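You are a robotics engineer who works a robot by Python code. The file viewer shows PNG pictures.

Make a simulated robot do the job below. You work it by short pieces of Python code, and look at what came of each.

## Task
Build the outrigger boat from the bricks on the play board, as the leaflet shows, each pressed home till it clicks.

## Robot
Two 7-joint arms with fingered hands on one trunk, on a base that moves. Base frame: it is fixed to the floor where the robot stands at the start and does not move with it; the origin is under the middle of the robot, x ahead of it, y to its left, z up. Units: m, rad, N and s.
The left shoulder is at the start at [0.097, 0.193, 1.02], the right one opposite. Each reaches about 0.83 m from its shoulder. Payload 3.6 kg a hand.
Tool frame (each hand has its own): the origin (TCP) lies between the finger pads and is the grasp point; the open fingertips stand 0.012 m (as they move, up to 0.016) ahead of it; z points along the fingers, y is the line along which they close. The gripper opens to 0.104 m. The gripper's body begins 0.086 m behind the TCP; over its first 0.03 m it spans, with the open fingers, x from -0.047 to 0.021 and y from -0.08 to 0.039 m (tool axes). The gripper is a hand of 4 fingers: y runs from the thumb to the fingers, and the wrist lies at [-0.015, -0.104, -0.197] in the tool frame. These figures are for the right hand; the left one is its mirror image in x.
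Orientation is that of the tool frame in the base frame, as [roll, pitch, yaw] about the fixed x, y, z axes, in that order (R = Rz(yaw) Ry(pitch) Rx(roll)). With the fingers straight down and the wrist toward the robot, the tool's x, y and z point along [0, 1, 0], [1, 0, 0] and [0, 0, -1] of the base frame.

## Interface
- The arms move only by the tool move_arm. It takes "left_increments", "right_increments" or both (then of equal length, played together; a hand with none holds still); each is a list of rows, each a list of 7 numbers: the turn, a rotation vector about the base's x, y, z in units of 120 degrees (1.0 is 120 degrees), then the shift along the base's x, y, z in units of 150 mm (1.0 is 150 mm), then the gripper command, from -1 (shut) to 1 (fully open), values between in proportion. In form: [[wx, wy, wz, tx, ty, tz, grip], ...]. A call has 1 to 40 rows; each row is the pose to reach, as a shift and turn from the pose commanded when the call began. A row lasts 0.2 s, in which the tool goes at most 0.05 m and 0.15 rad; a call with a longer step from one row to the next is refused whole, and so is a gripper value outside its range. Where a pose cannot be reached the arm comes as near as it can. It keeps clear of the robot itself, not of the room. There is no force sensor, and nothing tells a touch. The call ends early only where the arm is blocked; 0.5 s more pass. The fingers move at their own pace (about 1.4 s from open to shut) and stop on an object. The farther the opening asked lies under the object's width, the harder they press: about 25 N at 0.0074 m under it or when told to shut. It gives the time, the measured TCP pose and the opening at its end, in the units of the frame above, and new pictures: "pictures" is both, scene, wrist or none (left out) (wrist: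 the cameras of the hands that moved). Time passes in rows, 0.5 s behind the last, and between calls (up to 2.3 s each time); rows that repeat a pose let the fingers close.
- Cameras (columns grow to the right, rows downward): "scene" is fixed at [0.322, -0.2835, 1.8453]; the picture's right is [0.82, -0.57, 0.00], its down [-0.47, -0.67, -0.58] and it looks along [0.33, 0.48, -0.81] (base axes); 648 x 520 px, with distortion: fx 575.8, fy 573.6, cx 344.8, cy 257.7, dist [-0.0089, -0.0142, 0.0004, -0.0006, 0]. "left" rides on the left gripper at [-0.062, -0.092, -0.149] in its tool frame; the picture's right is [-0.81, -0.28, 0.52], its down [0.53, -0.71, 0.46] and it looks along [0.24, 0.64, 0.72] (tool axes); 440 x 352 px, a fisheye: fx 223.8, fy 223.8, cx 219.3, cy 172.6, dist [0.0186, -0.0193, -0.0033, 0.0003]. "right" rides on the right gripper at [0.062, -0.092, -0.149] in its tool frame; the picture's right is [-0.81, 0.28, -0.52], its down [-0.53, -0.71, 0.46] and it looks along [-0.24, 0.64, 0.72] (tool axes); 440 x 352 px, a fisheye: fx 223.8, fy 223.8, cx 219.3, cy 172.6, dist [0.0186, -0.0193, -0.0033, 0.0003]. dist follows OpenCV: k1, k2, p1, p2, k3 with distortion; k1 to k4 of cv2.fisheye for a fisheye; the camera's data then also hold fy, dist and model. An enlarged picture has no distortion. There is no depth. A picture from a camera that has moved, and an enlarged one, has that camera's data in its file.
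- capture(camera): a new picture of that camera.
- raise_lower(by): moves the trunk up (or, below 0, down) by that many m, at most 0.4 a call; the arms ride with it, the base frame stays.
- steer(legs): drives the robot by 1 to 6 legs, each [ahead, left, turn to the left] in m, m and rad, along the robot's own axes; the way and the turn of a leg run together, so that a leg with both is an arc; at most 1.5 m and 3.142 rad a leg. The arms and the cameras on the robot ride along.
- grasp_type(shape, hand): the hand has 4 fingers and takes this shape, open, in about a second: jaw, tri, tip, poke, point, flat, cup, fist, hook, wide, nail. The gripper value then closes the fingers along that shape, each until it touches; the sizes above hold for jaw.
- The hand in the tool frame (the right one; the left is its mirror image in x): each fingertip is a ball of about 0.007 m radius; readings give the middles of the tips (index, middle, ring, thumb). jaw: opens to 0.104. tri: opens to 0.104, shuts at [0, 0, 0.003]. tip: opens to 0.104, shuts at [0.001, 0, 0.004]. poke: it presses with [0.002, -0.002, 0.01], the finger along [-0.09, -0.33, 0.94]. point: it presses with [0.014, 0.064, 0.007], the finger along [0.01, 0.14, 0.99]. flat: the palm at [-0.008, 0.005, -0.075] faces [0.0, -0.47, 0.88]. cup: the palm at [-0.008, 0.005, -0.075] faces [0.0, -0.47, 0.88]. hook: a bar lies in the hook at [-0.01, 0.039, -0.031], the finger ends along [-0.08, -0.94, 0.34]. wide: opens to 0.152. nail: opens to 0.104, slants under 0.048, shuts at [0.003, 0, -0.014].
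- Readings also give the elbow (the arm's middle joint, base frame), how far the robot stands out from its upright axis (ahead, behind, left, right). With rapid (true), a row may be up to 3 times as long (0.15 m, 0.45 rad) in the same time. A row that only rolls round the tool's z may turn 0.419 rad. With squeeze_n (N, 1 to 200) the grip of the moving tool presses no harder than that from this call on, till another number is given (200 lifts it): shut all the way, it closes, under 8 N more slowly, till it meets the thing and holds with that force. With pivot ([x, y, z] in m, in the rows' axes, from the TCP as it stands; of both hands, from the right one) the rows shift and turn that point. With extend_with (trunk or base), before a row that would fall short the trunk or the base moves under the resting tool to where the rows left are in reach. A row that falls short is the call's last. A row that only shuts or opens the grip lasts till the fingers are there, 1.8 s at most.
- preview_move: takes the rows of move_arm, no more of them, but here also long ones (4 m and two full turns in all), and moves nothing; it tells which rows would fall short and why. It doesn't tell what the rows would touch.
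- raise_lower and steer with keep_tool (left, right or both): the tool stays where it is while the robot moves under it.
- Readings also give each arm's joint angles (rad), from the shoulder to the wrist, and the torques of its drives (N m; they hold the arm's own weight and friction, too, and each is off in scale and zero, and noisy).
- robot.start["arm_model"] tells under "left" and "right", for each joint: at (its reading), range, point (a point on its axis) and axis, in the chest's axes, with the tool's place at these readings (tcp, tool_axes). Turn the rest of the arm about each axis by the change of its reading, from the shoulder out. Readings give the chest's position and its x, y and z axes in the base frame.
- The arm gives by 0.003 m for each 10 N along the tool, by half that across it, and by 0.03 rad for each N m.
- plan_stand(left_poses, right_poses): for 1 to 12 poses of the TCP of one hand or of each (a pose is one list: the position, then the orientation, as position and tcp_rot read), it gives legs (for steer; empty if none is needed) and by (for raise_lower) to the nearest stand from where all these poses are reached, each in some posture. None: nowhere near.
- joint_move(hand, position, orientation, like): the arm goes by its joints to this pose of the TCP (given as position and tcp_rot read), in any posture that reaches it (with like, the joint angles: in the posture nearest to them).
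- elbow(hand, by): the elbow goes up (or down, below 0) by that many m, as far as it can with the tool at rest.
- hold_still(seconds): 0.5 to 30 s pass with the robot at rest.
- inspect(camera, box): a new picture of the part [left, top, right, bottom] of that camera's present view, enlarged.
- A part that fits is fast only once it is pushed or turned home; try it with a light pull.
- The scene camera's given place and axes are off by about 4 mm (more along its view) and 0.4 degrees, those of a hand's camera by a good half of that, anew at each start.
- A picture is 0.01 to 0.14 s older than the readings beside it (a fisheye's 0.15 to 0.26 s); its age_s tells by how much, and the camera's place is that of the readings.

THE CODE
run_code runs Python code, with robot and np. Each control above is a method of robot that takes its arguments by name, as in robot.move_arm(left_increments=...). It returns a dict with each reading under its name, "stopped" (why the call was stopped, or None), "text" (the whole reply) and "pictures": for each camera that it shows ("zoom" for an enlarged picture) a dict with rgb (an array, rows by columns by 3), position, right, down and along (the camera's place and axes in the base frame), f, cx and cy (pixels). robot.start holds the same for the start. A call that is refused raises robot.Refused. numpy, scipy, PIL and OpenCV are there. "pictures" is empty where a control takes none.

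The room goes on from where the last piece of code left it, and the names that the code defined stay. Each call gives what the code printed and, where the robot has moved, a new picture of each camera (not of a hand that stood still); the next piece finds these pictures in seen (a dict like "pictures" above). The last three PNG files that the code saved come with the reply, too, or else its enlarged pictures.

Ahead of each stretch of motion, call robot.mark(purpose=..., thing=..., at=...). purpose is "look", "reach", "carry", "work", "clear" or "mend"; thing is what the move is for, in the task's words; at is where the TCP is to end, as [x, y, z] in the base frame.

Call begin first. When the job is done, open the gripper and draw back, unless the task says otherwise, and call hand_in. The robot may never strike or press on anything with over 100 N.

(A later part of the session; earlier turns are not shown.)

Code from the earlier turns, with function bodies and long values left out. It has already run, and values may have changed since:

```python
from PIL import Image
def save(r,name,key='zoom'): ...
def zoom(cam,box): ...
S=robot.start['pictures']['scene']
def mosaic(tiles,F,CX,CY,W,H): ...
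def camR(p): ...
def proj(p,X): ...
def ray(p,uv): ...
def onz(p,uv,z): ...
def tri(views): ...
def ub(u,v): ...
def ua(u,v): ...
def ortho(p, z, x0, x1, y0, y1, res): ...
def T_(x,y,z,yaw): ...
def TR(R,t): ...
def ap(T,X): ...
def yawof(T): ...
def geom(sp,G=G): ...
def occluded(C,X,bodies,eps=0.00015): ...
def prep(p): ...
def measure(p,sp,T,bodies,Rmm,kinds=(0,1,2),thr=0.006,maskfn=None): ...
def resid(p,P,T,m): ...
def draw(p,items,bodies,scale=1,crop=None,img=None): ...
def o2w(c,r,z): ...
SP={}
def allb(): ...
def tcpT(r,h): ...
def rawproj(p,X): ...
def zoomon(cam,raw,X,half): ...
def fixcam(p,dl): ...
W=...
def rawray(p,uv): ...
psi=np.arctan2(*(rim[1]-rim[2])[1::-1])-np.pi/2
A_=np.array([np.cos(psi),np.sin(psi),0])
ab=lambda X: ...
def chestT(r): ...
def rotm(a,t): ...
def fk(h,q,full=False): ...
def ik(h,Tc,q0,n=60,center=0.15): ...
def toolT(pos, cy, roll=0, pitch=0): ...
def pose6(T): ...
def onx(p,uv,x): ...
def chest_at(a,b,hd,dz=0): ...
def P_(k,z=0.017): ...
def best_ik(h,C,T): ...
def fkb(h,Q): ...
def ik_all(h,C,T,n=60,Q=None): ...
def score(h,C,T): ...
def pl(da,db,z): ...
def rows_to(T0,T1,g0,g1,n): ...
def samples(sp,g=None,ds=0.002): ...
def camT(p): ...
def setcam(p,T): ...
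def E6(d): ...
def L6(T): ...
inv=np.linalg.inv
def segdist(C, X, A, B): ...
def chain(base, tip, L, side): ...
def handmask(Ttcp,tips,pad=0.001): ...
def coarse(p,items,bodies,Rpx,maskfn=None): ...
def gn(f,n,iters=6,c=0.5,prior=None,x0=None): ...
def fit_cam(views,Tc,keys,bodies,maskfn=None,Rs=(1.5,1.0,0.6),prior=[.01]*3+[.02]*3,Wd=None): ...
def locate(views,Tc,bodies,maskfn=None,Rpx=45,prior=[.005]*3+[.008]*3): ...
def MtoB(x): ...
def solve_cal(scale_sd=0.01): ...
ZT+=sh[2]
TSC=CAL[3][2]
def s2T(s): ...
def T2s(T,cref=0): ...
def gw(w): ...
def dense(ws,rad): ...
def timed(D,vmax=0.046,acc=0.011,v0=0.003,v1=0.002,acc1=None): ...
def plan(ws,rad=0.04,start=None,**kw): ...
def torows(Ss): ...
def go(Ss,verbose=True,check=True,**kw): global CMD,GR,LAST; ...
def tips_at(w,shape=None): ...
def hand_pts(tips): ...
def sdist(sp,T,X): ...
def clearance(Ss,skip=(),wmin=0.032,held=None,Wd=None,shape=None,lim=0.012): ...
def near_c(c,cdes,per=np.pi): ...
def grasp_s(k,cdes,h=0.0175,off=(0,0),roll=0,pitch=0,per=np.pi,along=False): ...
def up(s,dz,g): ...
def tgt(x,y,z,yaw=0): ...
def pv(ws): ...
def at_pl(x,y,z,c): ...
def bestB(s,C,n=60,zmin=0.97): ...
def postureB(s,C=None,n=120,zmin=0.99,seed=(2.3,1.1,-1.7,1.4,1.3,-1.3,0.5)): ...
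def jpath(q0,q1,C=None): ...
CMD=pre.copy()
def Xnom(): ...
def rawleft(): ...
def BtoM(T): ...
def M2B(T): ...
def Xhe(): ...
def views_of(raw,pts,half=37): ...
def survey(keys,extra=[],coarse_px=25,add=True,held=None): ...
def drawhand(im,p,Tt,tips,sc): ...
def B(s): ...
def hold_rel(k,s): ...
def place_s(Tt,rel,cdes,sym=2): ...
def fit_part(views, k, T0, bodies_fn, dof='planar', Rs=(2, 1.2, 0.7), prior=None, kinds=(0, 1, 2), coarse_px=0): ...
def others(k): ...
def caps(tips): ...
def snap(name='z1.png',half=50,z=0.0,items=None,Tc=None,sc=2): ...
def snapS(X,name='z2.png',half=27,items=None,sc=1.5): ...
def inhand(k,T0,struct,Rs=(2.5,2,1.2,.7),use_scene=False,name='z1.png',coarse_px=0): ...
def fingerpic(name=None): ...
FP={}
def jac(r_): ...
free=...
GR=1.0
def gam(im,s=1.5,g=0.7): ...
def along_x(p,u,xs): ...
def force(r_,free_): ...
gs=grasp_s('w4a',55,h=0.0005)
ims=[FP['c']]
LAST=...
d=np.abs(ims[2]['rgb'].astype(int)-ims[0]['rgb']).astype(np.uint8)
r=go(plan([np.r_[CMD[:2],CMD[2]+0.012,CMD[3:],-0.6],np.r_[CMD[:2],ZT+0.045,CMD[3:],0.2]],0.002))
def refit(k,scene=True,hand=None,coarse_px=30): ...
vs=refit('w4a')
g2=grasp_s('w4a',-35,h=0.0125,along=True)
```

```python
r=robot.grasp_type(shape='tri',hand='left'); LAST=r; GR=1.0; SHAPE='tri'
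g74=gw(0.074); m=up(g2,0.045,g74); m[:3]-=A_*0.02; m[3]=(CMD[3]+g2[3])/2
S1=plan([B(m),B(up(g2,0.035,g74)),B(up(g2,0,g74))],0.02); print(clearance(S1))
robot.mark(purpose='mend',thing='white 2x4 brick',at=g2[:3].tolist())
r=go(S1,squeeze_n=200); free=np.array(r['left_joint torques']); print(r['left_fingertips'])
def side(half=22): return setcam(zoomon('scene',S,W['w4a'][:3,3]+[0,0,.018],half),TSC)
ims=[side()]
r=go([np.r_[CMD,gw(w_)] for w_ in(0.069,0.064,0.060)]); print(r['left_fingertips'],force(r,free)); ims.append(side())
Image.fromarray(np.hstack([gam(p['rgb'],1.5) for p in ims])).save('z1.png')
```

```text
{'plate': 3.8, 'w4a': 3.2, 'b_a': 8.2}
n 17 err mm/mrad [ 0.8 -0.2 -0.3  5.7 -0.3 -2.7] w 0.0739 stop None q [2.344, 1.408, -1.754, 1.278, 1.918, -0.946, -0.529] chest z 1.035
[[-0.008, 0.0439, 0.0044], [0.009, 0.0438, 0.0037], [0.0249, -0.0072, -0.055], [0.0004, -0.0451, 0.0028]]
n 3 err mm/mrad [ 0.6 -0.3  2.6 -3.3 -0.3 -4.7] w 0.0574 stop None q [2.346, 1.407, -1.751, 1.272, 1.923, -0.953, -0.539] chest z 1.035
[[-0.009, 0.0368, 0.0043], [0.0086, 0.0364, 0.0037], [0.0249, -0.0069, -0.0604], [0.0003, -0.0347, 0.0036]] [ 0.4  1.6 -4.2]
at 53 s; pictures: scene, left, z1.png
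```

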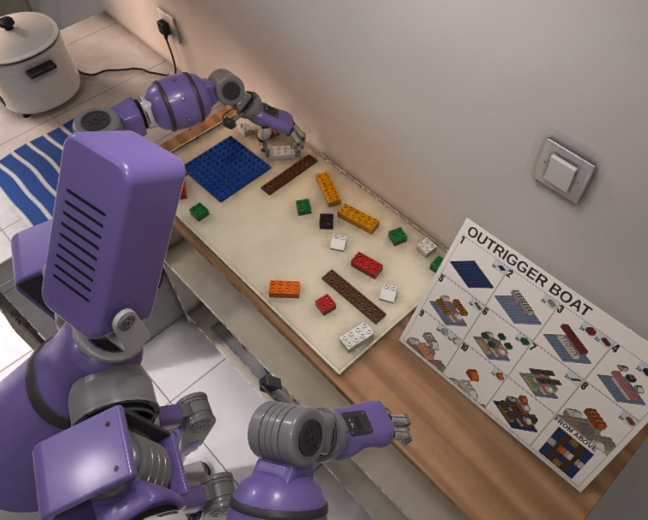

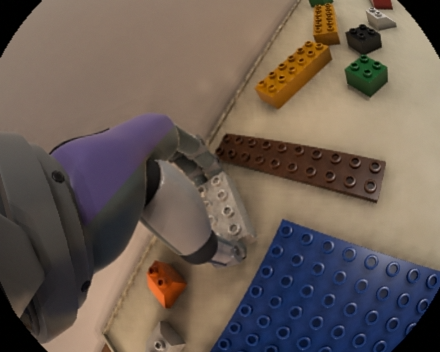

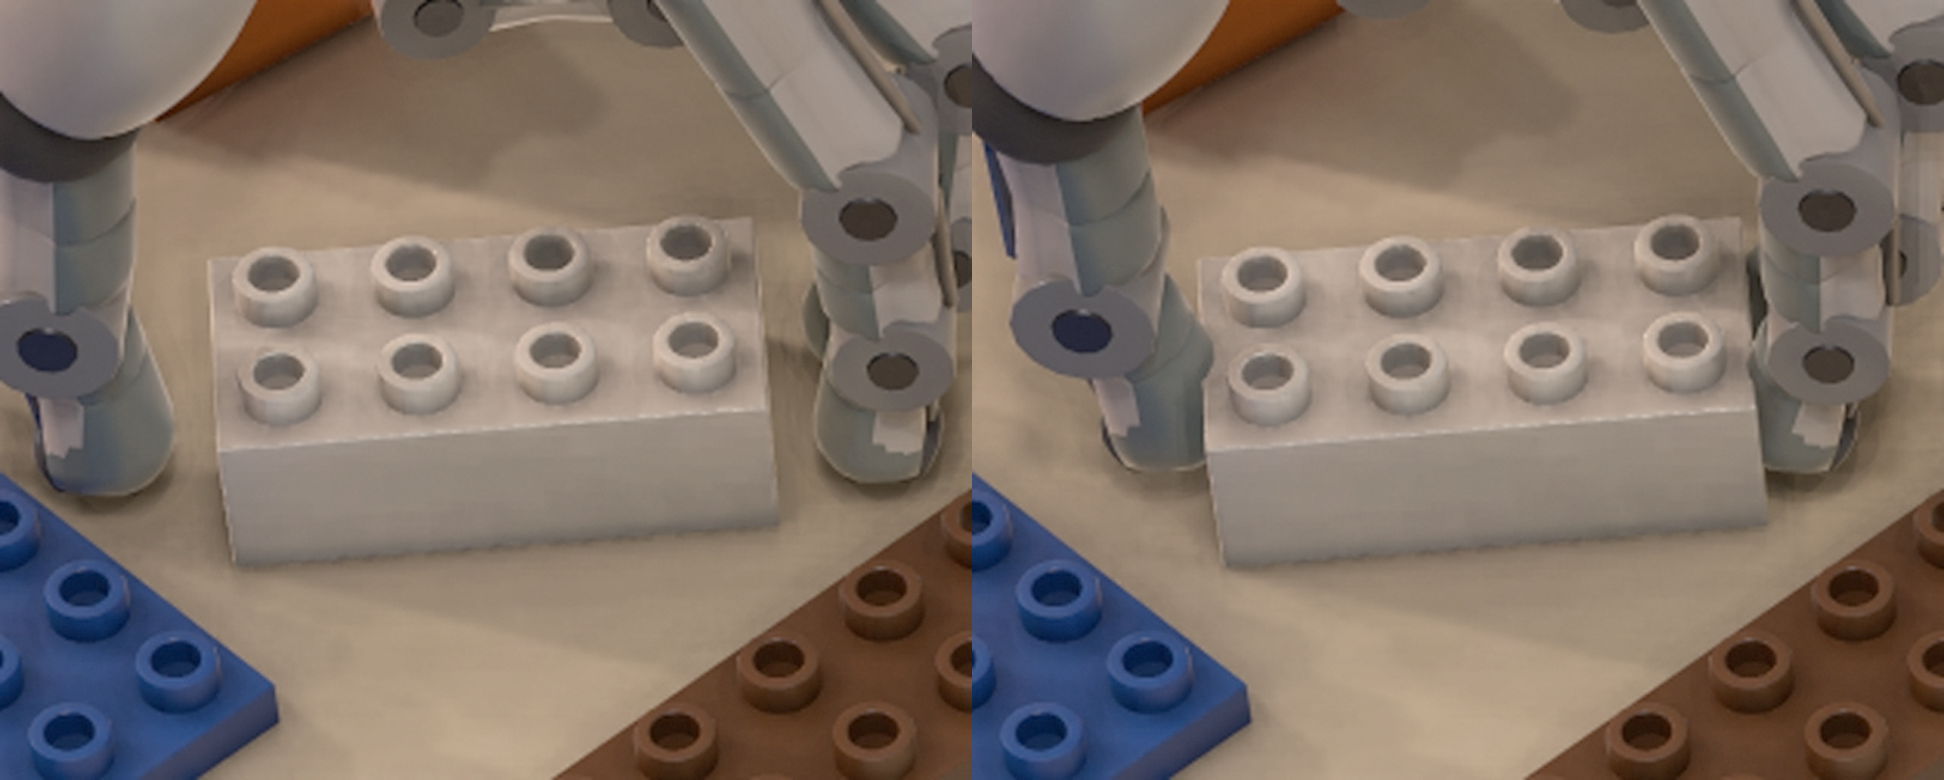

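```python
r=go([np.r_[CMD,gw(0.070)]]); print(r['left_fingertips'],force(r,free)); f0=np.array(r['left_joint torques']); free=(free+f0)/2
r=go([np.r_[CMD,-1.0]]*2,squeeze_n=2); print(r['left_fingertips'],force(r,free),r['clock']); ims=[ims[1],side()]
Image.fromarray(np.hstack([gam(p['rgb'],1.5) for p in ims])).save('z1.png')
```

```text
n 1 err mm/mrad [-0.2  0.4  0.4 -4.3 -2.3 -1.7] w 0.0695 stop None q [2.342, 1.408, -1.752, 1.272, 1.925, -0.951, -0.541] chest z 1.035
[[-0.0095, 0.0416, 0.0041], [0.009, 0.0415, 0.0044], [0.0253, -0.0076, -0.056], [0.0002, -0.0425, 0.0033]] [ 0.2 -0.   1.1]
n 2 err mm/mrad [ 1.1 -0.1  2.8 -3.3 -2.3 -5.7] w 0.0548 stop None q [2.346, 1.407, -1.751, 1.272, 1.923, -0.953, -0.539] chest z 1.035
[[-0.0093, 0.0331, 0.0042], [0.009, 0.0331, 0.0055], [0.0251, -0.0075, -0.0552], [0.0004, -0.0374, 0.0034]] [ 0.2  1.6 -5.2] 54.8
at 55 s; pictures: scene, z1.png
```

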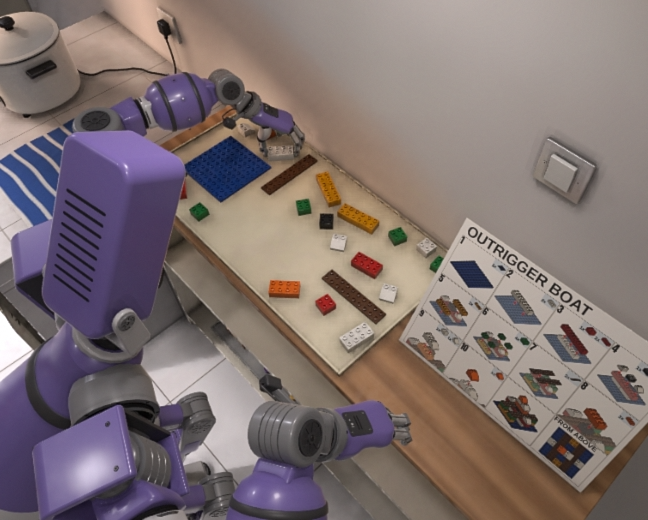

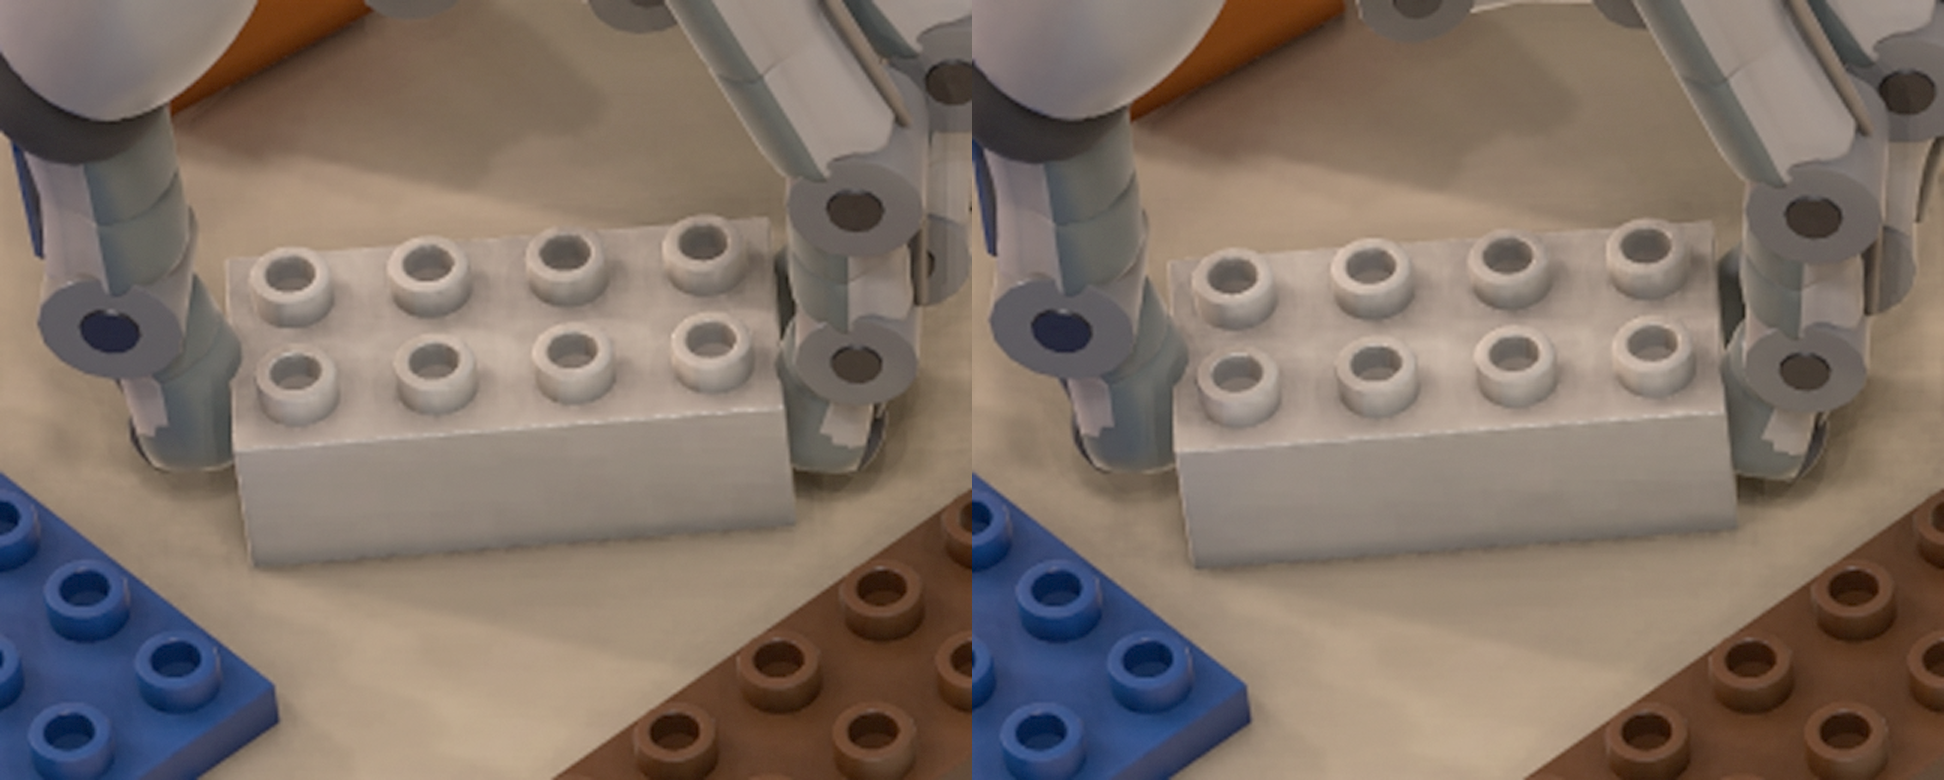

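```python
robot.mark(purpose='carry',thing='white 2x4 brick',at=[0.6824,0.7126,0.83])
r=go(plan([up(CMD,0.005,GR)],vmax=0.003)); print(r['left_fingertips'],force(r,free),r['clock']); ims=[ims[1],side()]
Image.fromarray(np.hstack([gam(p['rgb'],1.5) for p in ims])).save('z1.png')
```

```text
n 2 err mm/mrad [ 0.3 -1.5  0.8 -0.3 -2.3 -5.7] w 0.0554 stop None q [2.351, 1.408, -1.744, 1.274, 1.918, -0.965, -0.532] chest z 1.035
[[-0.0095, 0.0258, 0.0043], [0.0093, 0.0315, 0.0048], [0.0251, -0.0075, -0.0552], [-0.0004, -0.0447, 0.0036]] [ 0.2  1.4 -2.3] 55.7
at 56 s; pictures: scene, left, z1.png
```

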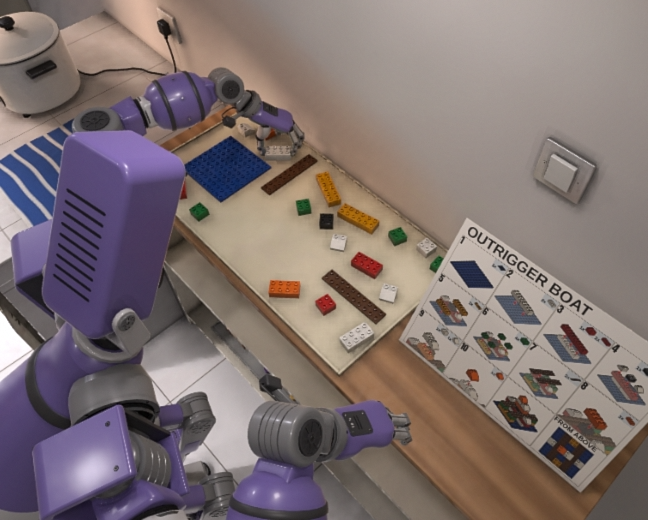

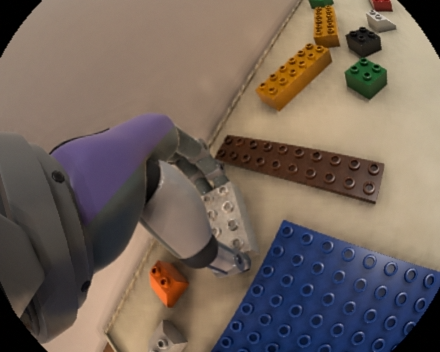

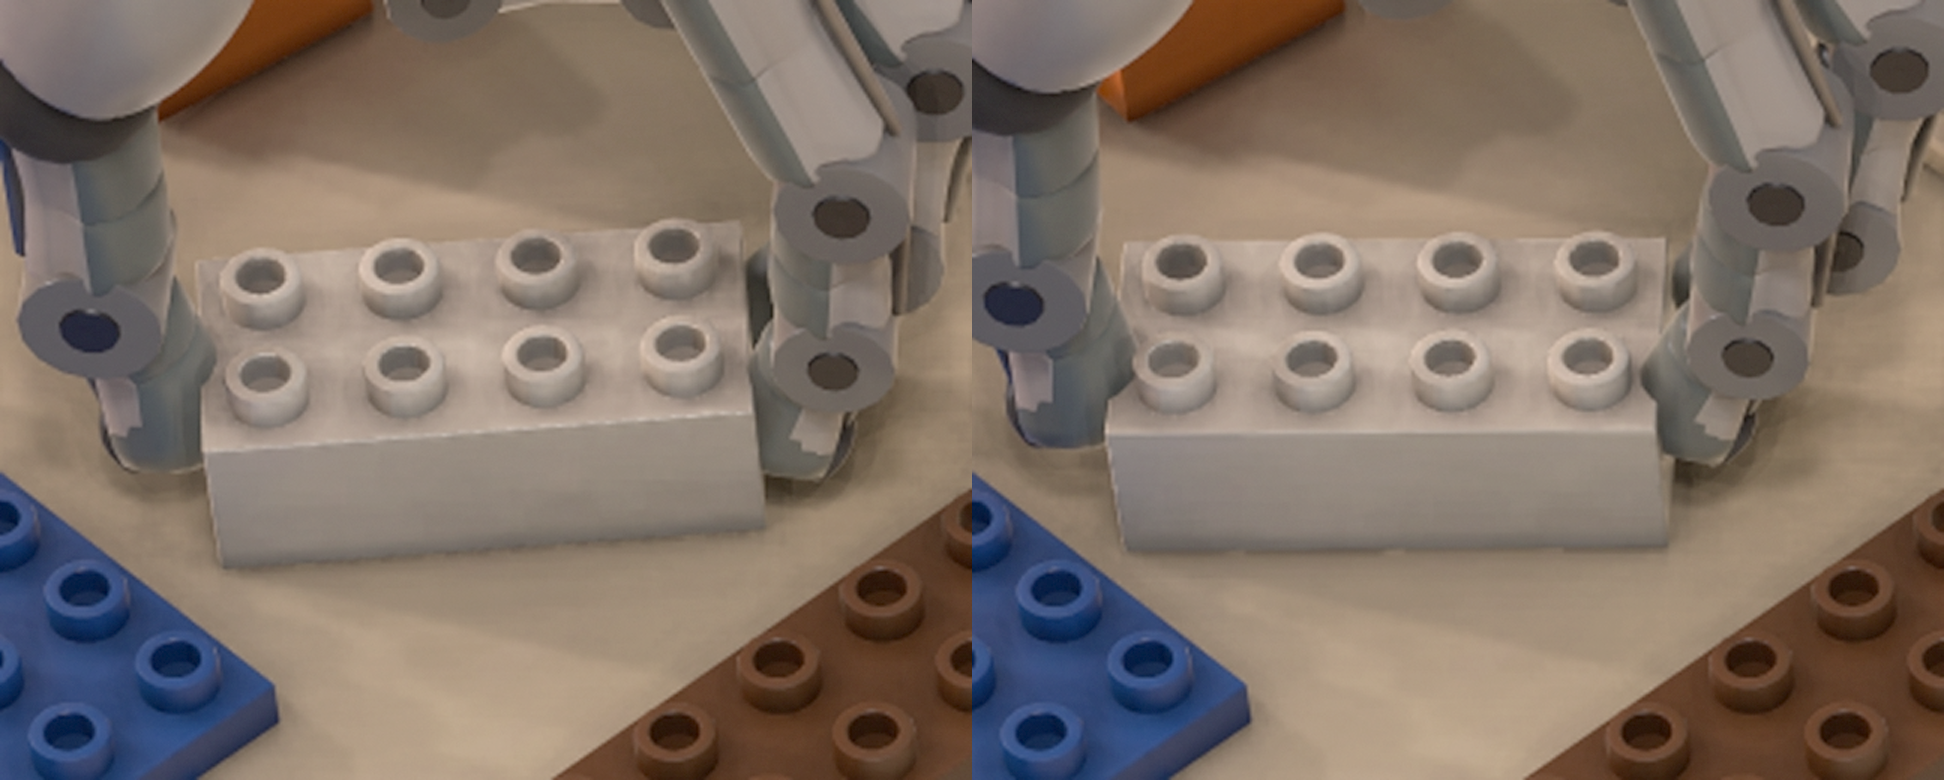

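```python
V,Tc=survey(['b_a','y6a','sO'],[('plate',pl(.05,-.04,.01)),('plate',pl(-.02,-.04,.01))],add=False); Tt=Tc@inv(Xhe()); mk=handmask(Tt,LAST['left_fingertips'],0.002)
pl_=setcam(zoomon('left',rawleft(),W['w4a'][:3,3]+[0,0,.015],50),Tc); ps_=side(36)
T,sd,rr=fit_part([(ps_,mk),(pl_,mk)],'w4a',W['w4a']@T_(-0.006,0,0,-0.05),others('w4a'),dof='free',Rs=(4,3,2,1.2,.7),coarse_px=20); print((L6(inv(W['w4a'])@T)*1e3).round(1),np.median(abs(rr)),len(rr))
print((ap(inv(T)@Tt,LAST['left_fingertips'])*1e3).round(1))
Image.fromarray(draw(pl_,[(SP['w4a'],T)],others('w4a')(T),2)).save('z1.png'); Image.fromarray(draw(ps_,[(SP['w4a'],T)],others('w4a')(T),1.5)).save('z2.png')
```

```text
survey med 0.32 1429 vs pred [-0.3  2.   0.9  0.2  1.3 -0.9]
[ -8.1   1.2  -0.5  13.3   7.9 -85. ] 0.3709089867336468 351
[[ 33.5  -7.5  14.3]
 [ 37.7  11.7  13.5]
 [ -3.3  25.2  72.7]
 [-37.5  -4.2  14. ]]
at 56 s; pictures: z1.png, z2.png
```

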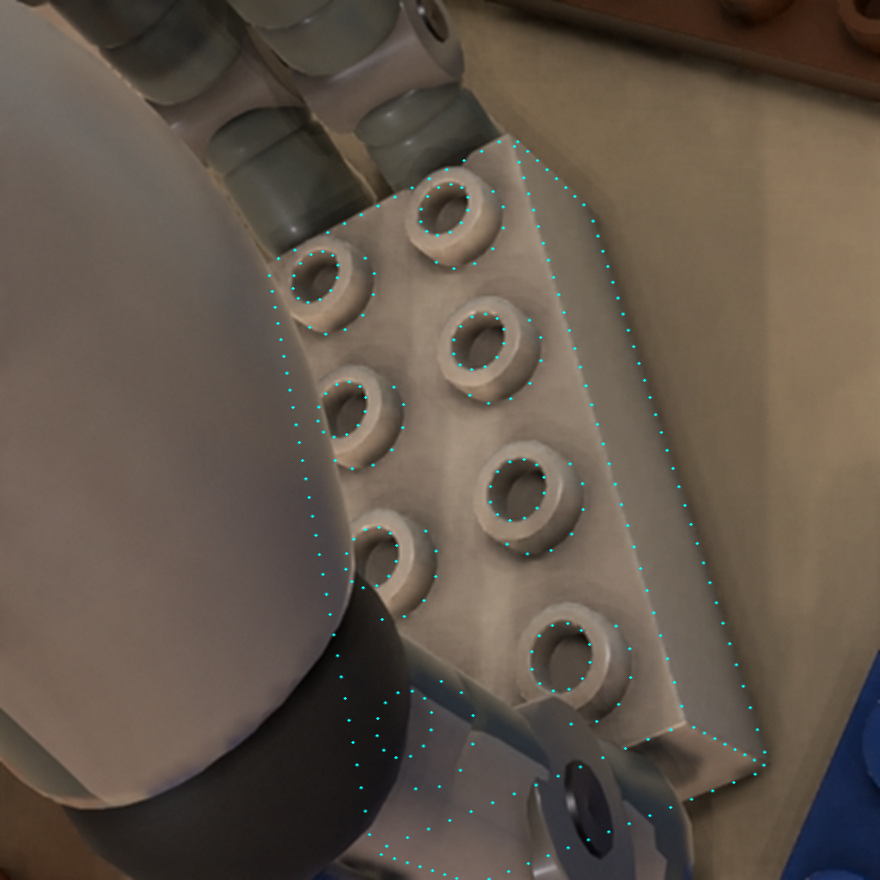

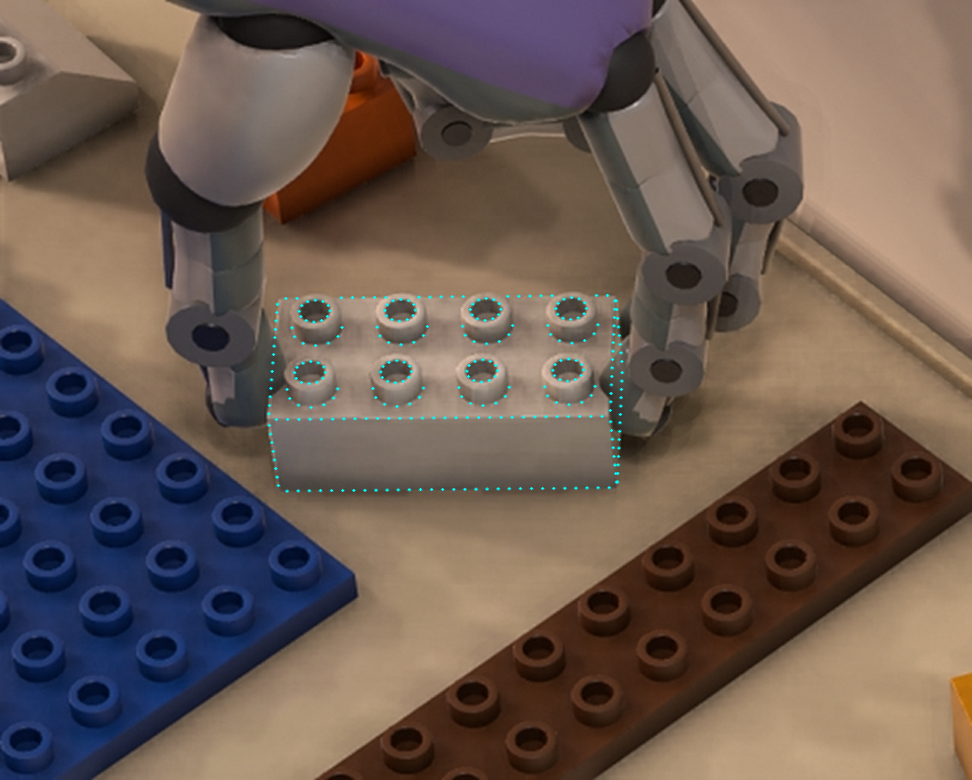

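```python
robot.mark(purpose='mend',thing='white 2x4 brick',at=g2[:3].tolist())
r=go([np.r_[CMD,gw(0.088)]],squeeze_n=200)
vs=refit('w4a',coarse_px=40)
g2=grasp_s('w4a',-38,h=0.0128,along=True); S1=plan([B(up(g2,0,gw(0.072)))],vmax=0.005); print(clearance(S1))
r=go(S1); f0=np.array(r['left_joint torques']); print(force(r,free)); ims=[side()]
r=go([np.r_[CMD,gw(w_)] for w_ in(0.068,0.065,0.0625)]); print(r['left_fingertips'],force(r,free),r['clock']); ims.append(side())
Image.fromarray(np.hstack([gam(p['rgb'],1.5) for p in ims])).save('z1.png')
```

```text
n 1 err mm/mrad [ 0.5 -1.4 -0.1 -4.3 -2.3 -0.7] w 0.0903 stop None q [2.351, 1.407, -1.745, 1.274, 1.916, -0.965, -0.534] chest z 1.035
w4a moved [ -5.1   0.5 -89.9] 0.26 239
{'plate': 2.4, 'w4a': 2.2, 'b_a': 6.4}
n 7 err mm/mrad [ 1.  -0.9  0.9 -0.4 -3.3 -4.7] w 0.0729 stop None q [2.323, 1.398, -1.728, 1.225, 1.997, -0.997, -0.682] chest z 1.035
[0.4 0.5 0.8]
n 3 err mm/mrad [ 2.4 -1.2  3.2  0.6  0.7 -5.7] w 0.0579 stop None q [2.325, 1.398, -1.728, 1.227, 1.995, -0.998, -0.681] chest z 1.035
[[-0.009, 0.0372, 0.0043], [0.009, 0.0367, 0.0045], [0.0251, -0.0068, -0.0611], [-0.0004, -0.035, 0.003]] [ 0.5  1.5 -3.9] 59.6
at 60 s; pictures: scene, left, z1.png
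```

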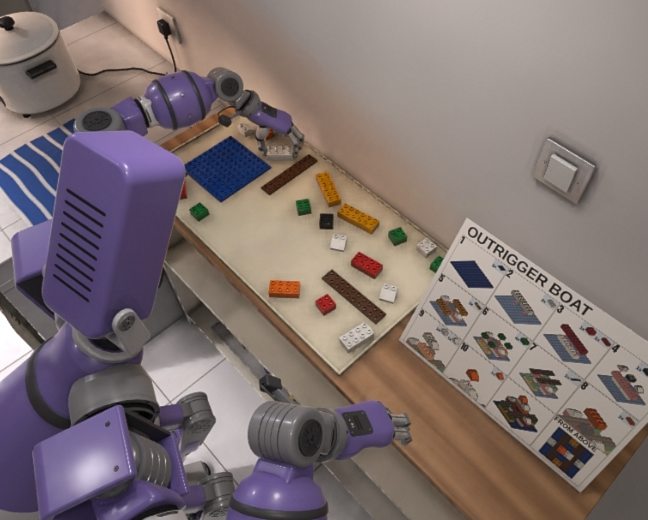

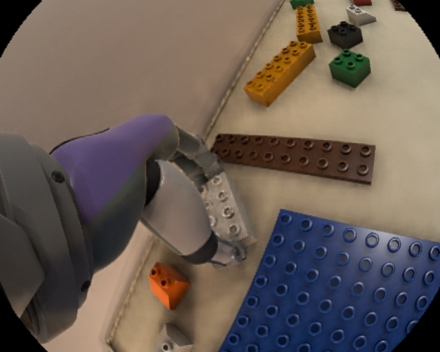

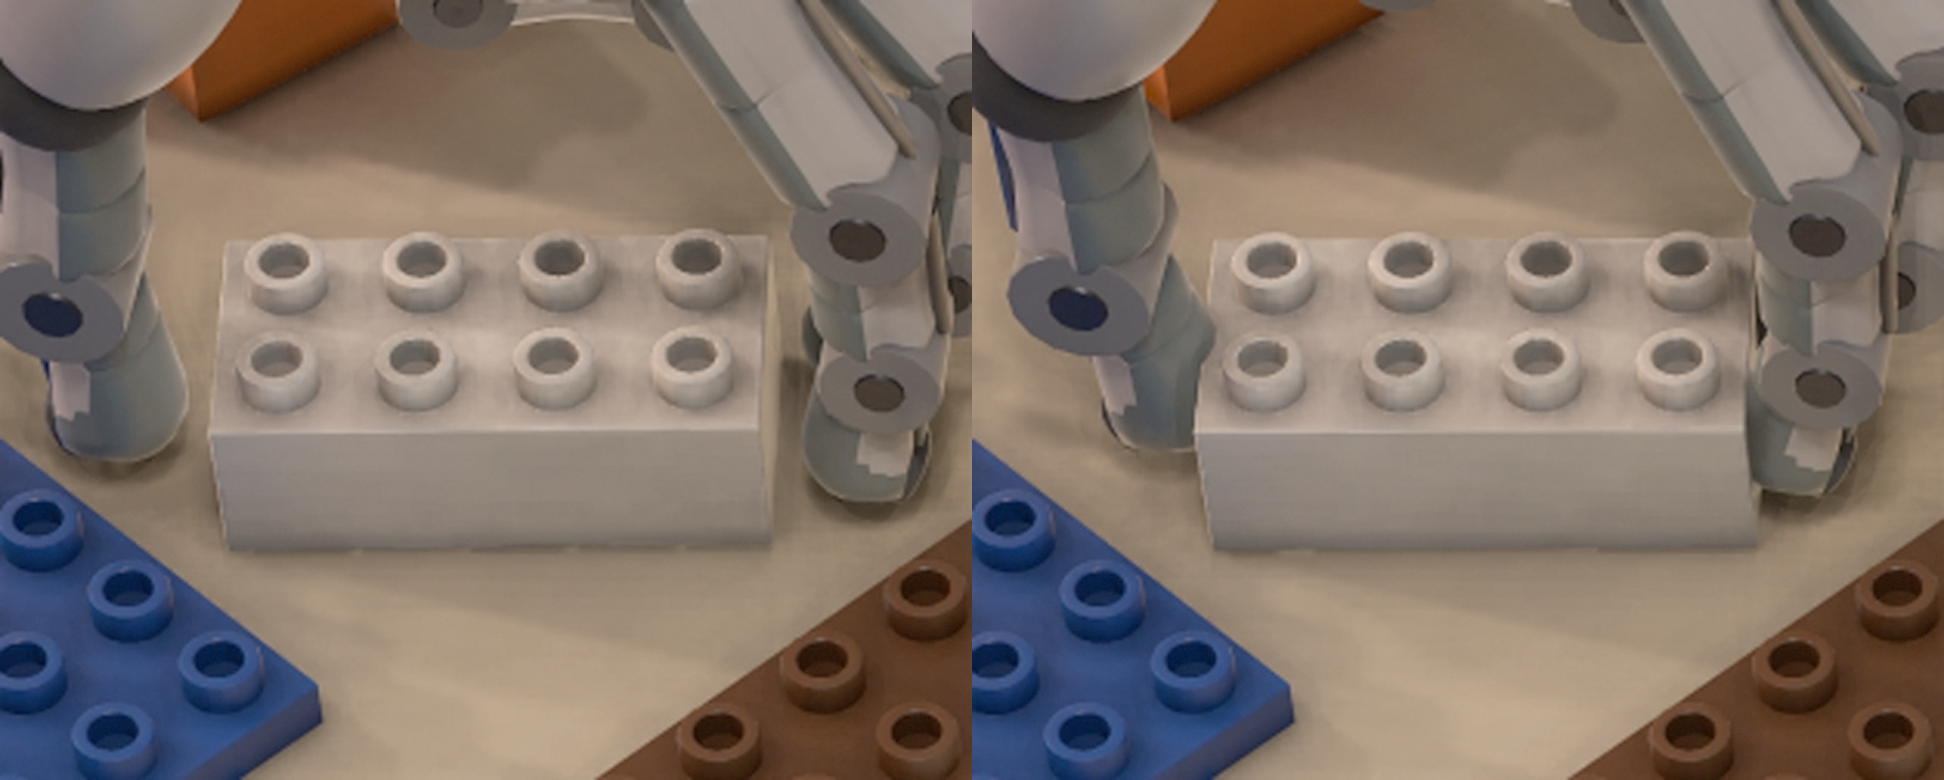

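```python
r=go([np.r_[CMD,gw(0.055)]],squeeze_n=2); print(r['left_fingertips'],force(r,free),r['clock']); ims=[side()]
r=go([np.r_[CMD,gw(0.061)]]*2); print(r['left_fingertips'],force(r,free),r['clock']); ims.append(side())
Image.fromarray(np.hstack([gam(p['rgb'],1.5) for p in ims])).save('z1.png')
```

```text
n 1 err mm/mrad [ 0.2  0.4  0.1 -0.4  0.7 -4.7] w 0.0589 stop None q [2.325, 1.4, -1.728, 1.229, 1.995, -0.997, -0.681] chest z 1.035
[[-0.0094, 0.0355, 0.0045], [0.009, 0.0367, 0.0045], [0.0247, -0.0066, -0.0551], [0.0003, -0.0373, 0.0028]] [ 0.4  1.  -2.8] 60.3
n 2 err mm/mrad [-0.4  0.8 -1.7 -0.4  0.7 -4.7] w 0.0618 stop None q [2.323, 1.4, -1.73, 1.229, 1.997, -0.997, -0.681] chest z 1.035
[[-0.009, 0.0381, 0.0038], [0.0089, 0.0376, 0.0032], [0.0244, -0.0076, -0.0549], [0.0001, -0.0388, 0.0032]] [ 0.4  0.4 -0.8] 61.0
at 61 s; pictures: scene, left, z1.png
```

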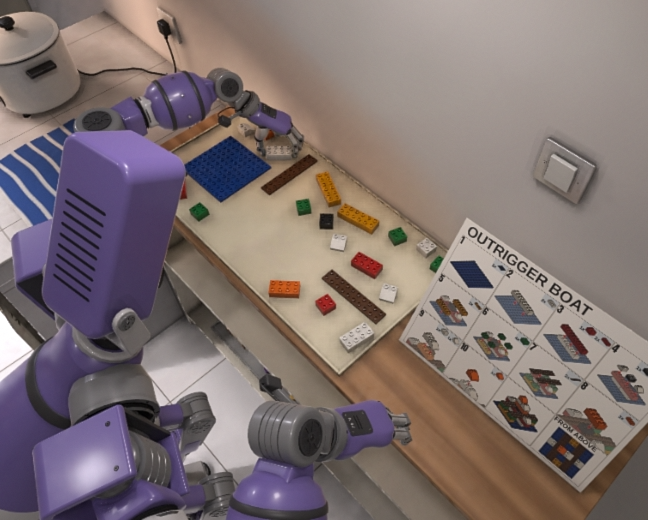

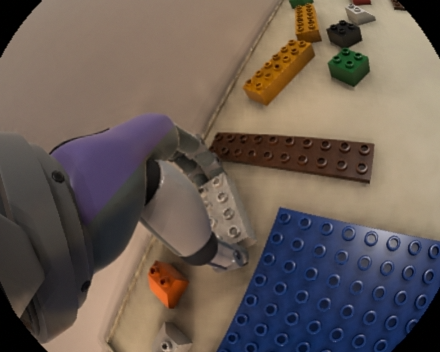

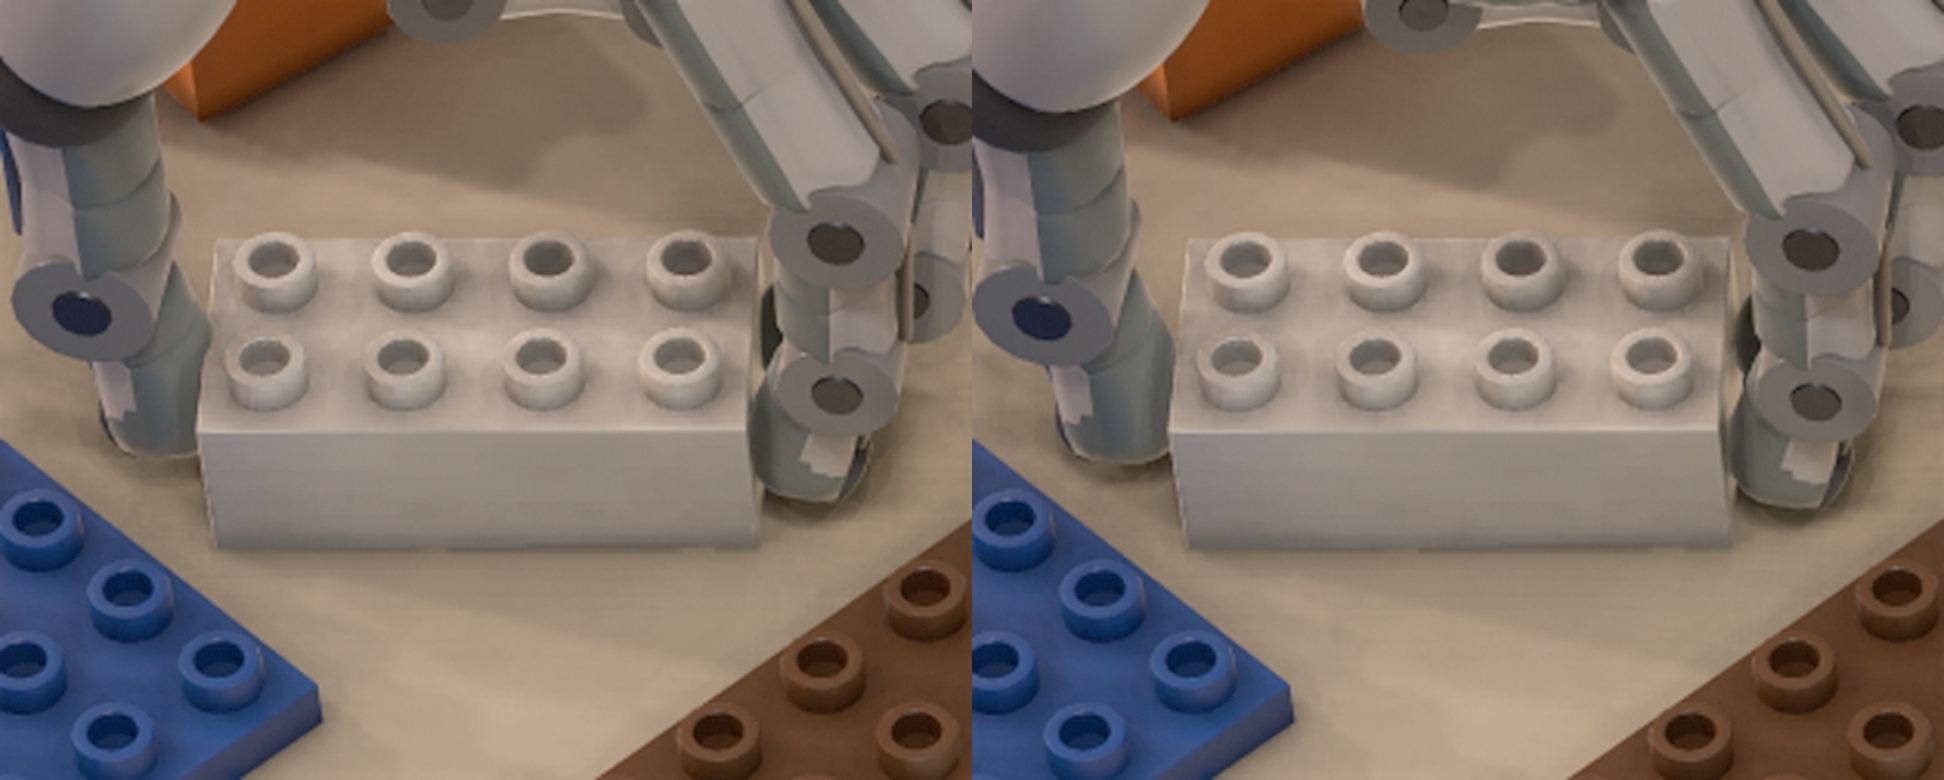

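```python
robot.mark(purpose='carry',thing='white 2x4 brick',at=[0.6824,0.7126,0.83])
r=go(plan([up(CMD,0.006,GR)],vmax=0.004)); print(r['left_fingertips'],force(r,free),force(r,f0),r['clock']); ims=[ims[1],side()]
Image.fromarray(np.hstack([gam(p['rgb'],1.5) for p in ims])).save('z1.png')
```

```text
n 2 err mm/mrad [-0.4  0.3 -0.  -0.4  0.7 -4.7] w 0.062 stop None q [2.332, 1.401, -1.721, 1.23, 1.986, -1.012, -0.674] chest z 1.035
[[-0.009, 0.0381, 0.0038], [0.0089, 0.0376, 0.0032], [0.0244, -0.0076, -0.0549], [0.0001, -0.0388, 0.0032]] [0.6 1.2 1.3] [0.2 0.8 0.6] 61.7
at 62 s; pictures: scene, left, z1.png
```

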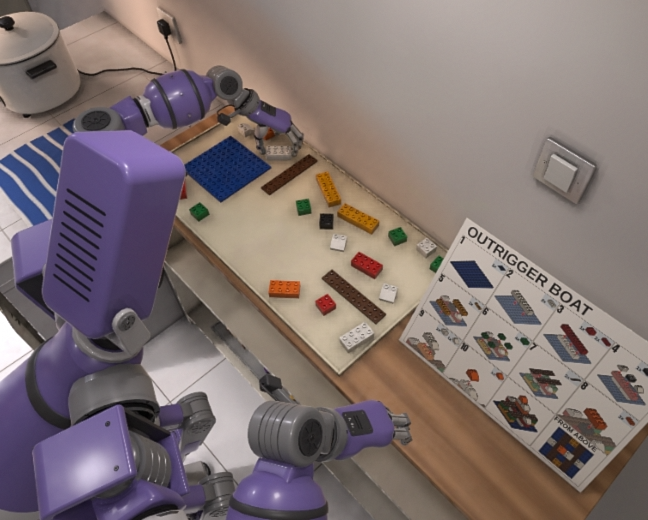

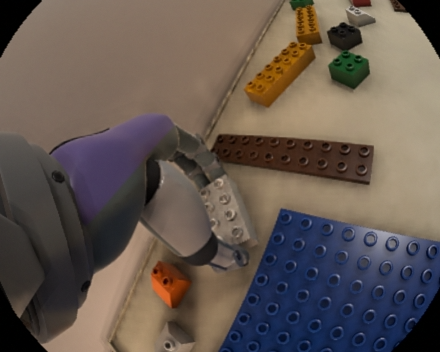

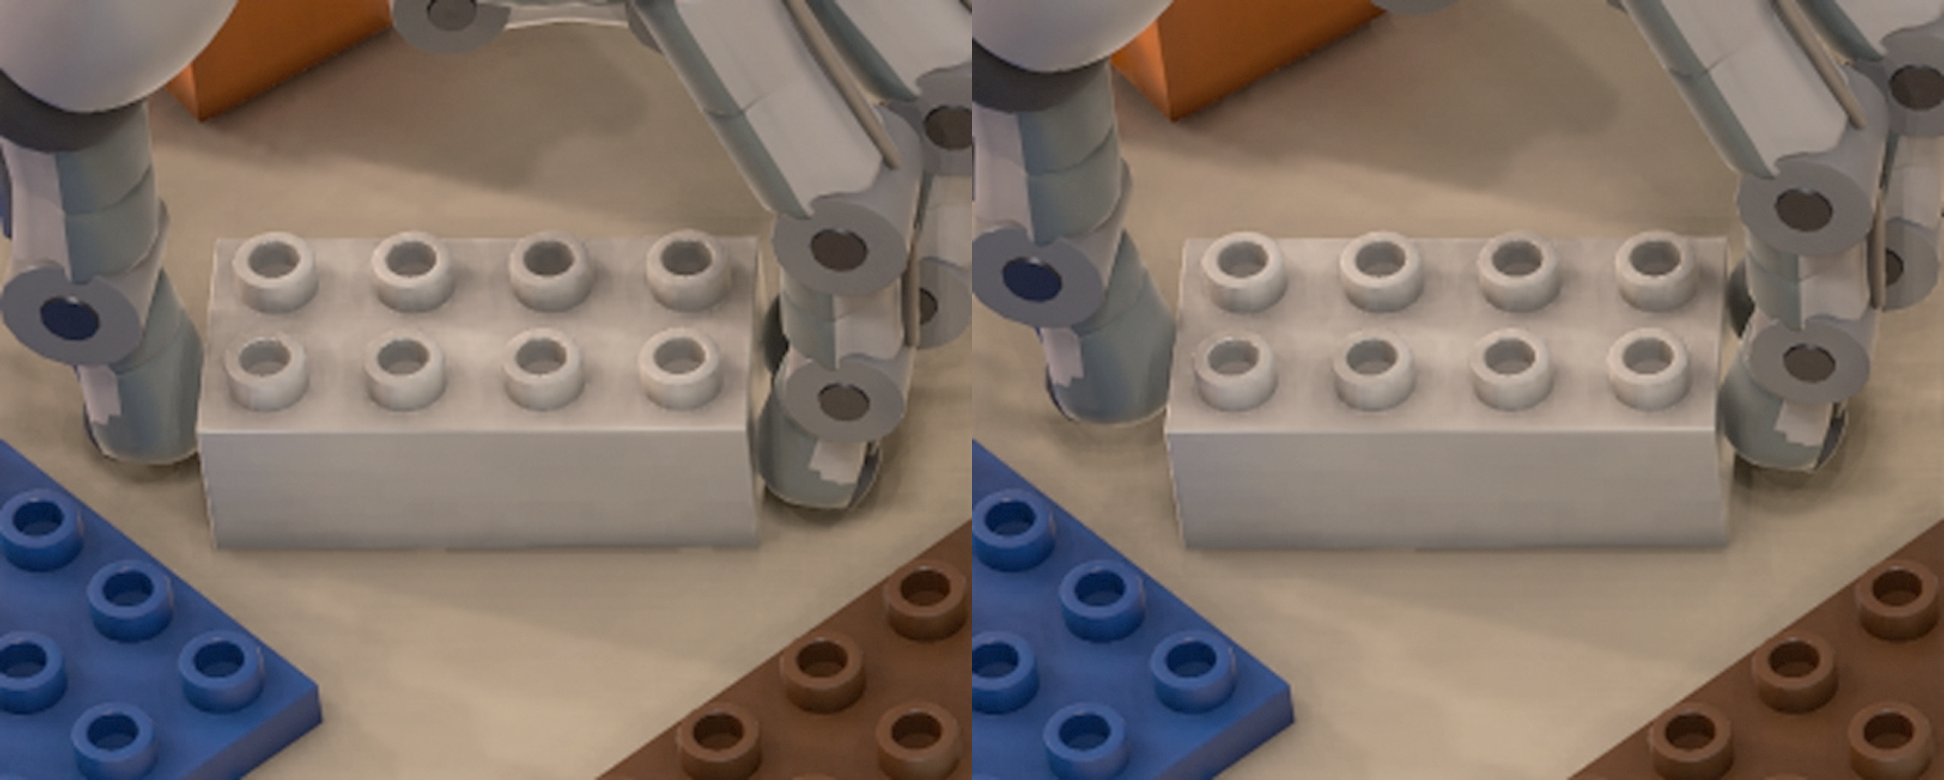

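```python
robot.mark(purpose='mend',thing='white 2x4 brick',at=g2[:3].tolist())
base=(f0+np.array(LAST['left_joint torques']))/2
r=go([np.r_[CMD,gw(0.056)]]*2,squeeze_n=200); print(r['left_fingertips'],force(r,base),r['clock']); ims=[side()]
r=go(plan([up(CMD,-0.005,GR)],vmax=0.003)); print(r['left_fingertips'],force(r,base),r['clock']); ims.append(side())
r=robot.hold_still(seconds=1.0); print(r['left_width'],r['left_fingertips'],force(r,base),r['left_position'][2]-CMD[2])
r=go(plan([up(CMD,0.003,GR)],vmax=0.003)); print(r['left_fingertips'],force(r,base),r['clock']); ims.append(side())
Image.fromarray(np.hstack([gam(p['rgb'],1.0) for p in ims])).save('z1.png')
```

```text
n 2 err mm/mrad [ 0.4 -0.5  1.7 -0.4  1.7 -6.7] w 0.0566 stop None q [2.337, 1.401, -1.717, 1.23, 1.983, -1.016, -0.668] chest z 1.035
[[-0.0089, 0.0358, 0.0042], [0.0096, 0.0364, 0.0034], [0.0247, -0.0058, -0.0626], [0.0002, -0.0348, 0.0033]] [ 0.5  0.3 -6.2] 63.1
n 2 err mm/mrad [-0.3 -0.2  2.6 -0.4  1.7 -4.7] w 0.0566 stop None q [2.325, 1.4, -1.719, 1.23, 1.986, -1.007, -0.674] chest z 1.035
[[-0.0083, 0.0358, 0.0042], [0.0096, 0.0364, 0.0034], [0.0251, -0.0046, -0.0637], [0.0002, -0.0348, 0.0033]] [ 0.3  2.1 -6.3] 64.0
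0.0575 [[-0.0084, 0.0357, 0.0039], [0.0076, 0.0361, 0.0035], [0.0245, -0.0061, -0.0613], [0.0012, -0.0356, 0.0028]] [-0.   1.6 -5.6] 0.0030527754595875978
n 2 err mm/mrad [-0.3  1.9  2.6 -0.4  1.7 -0.7] w 0.0563 stop None q [2.327, 1.4, -1.716, 1.225, 1.984, -1.012, -0.674] chest z 1.035
[[-0.0091, 0.035, 0.0037], [0.0076, 0.0361, 0.0035], [0.0245, -0.0061, -0.0613], [0.0012, -0.0356, 0.0028]] [-0.3  0.9 -4.5] 65.9
at 66 s; pictures: scene, left, z1.png
```

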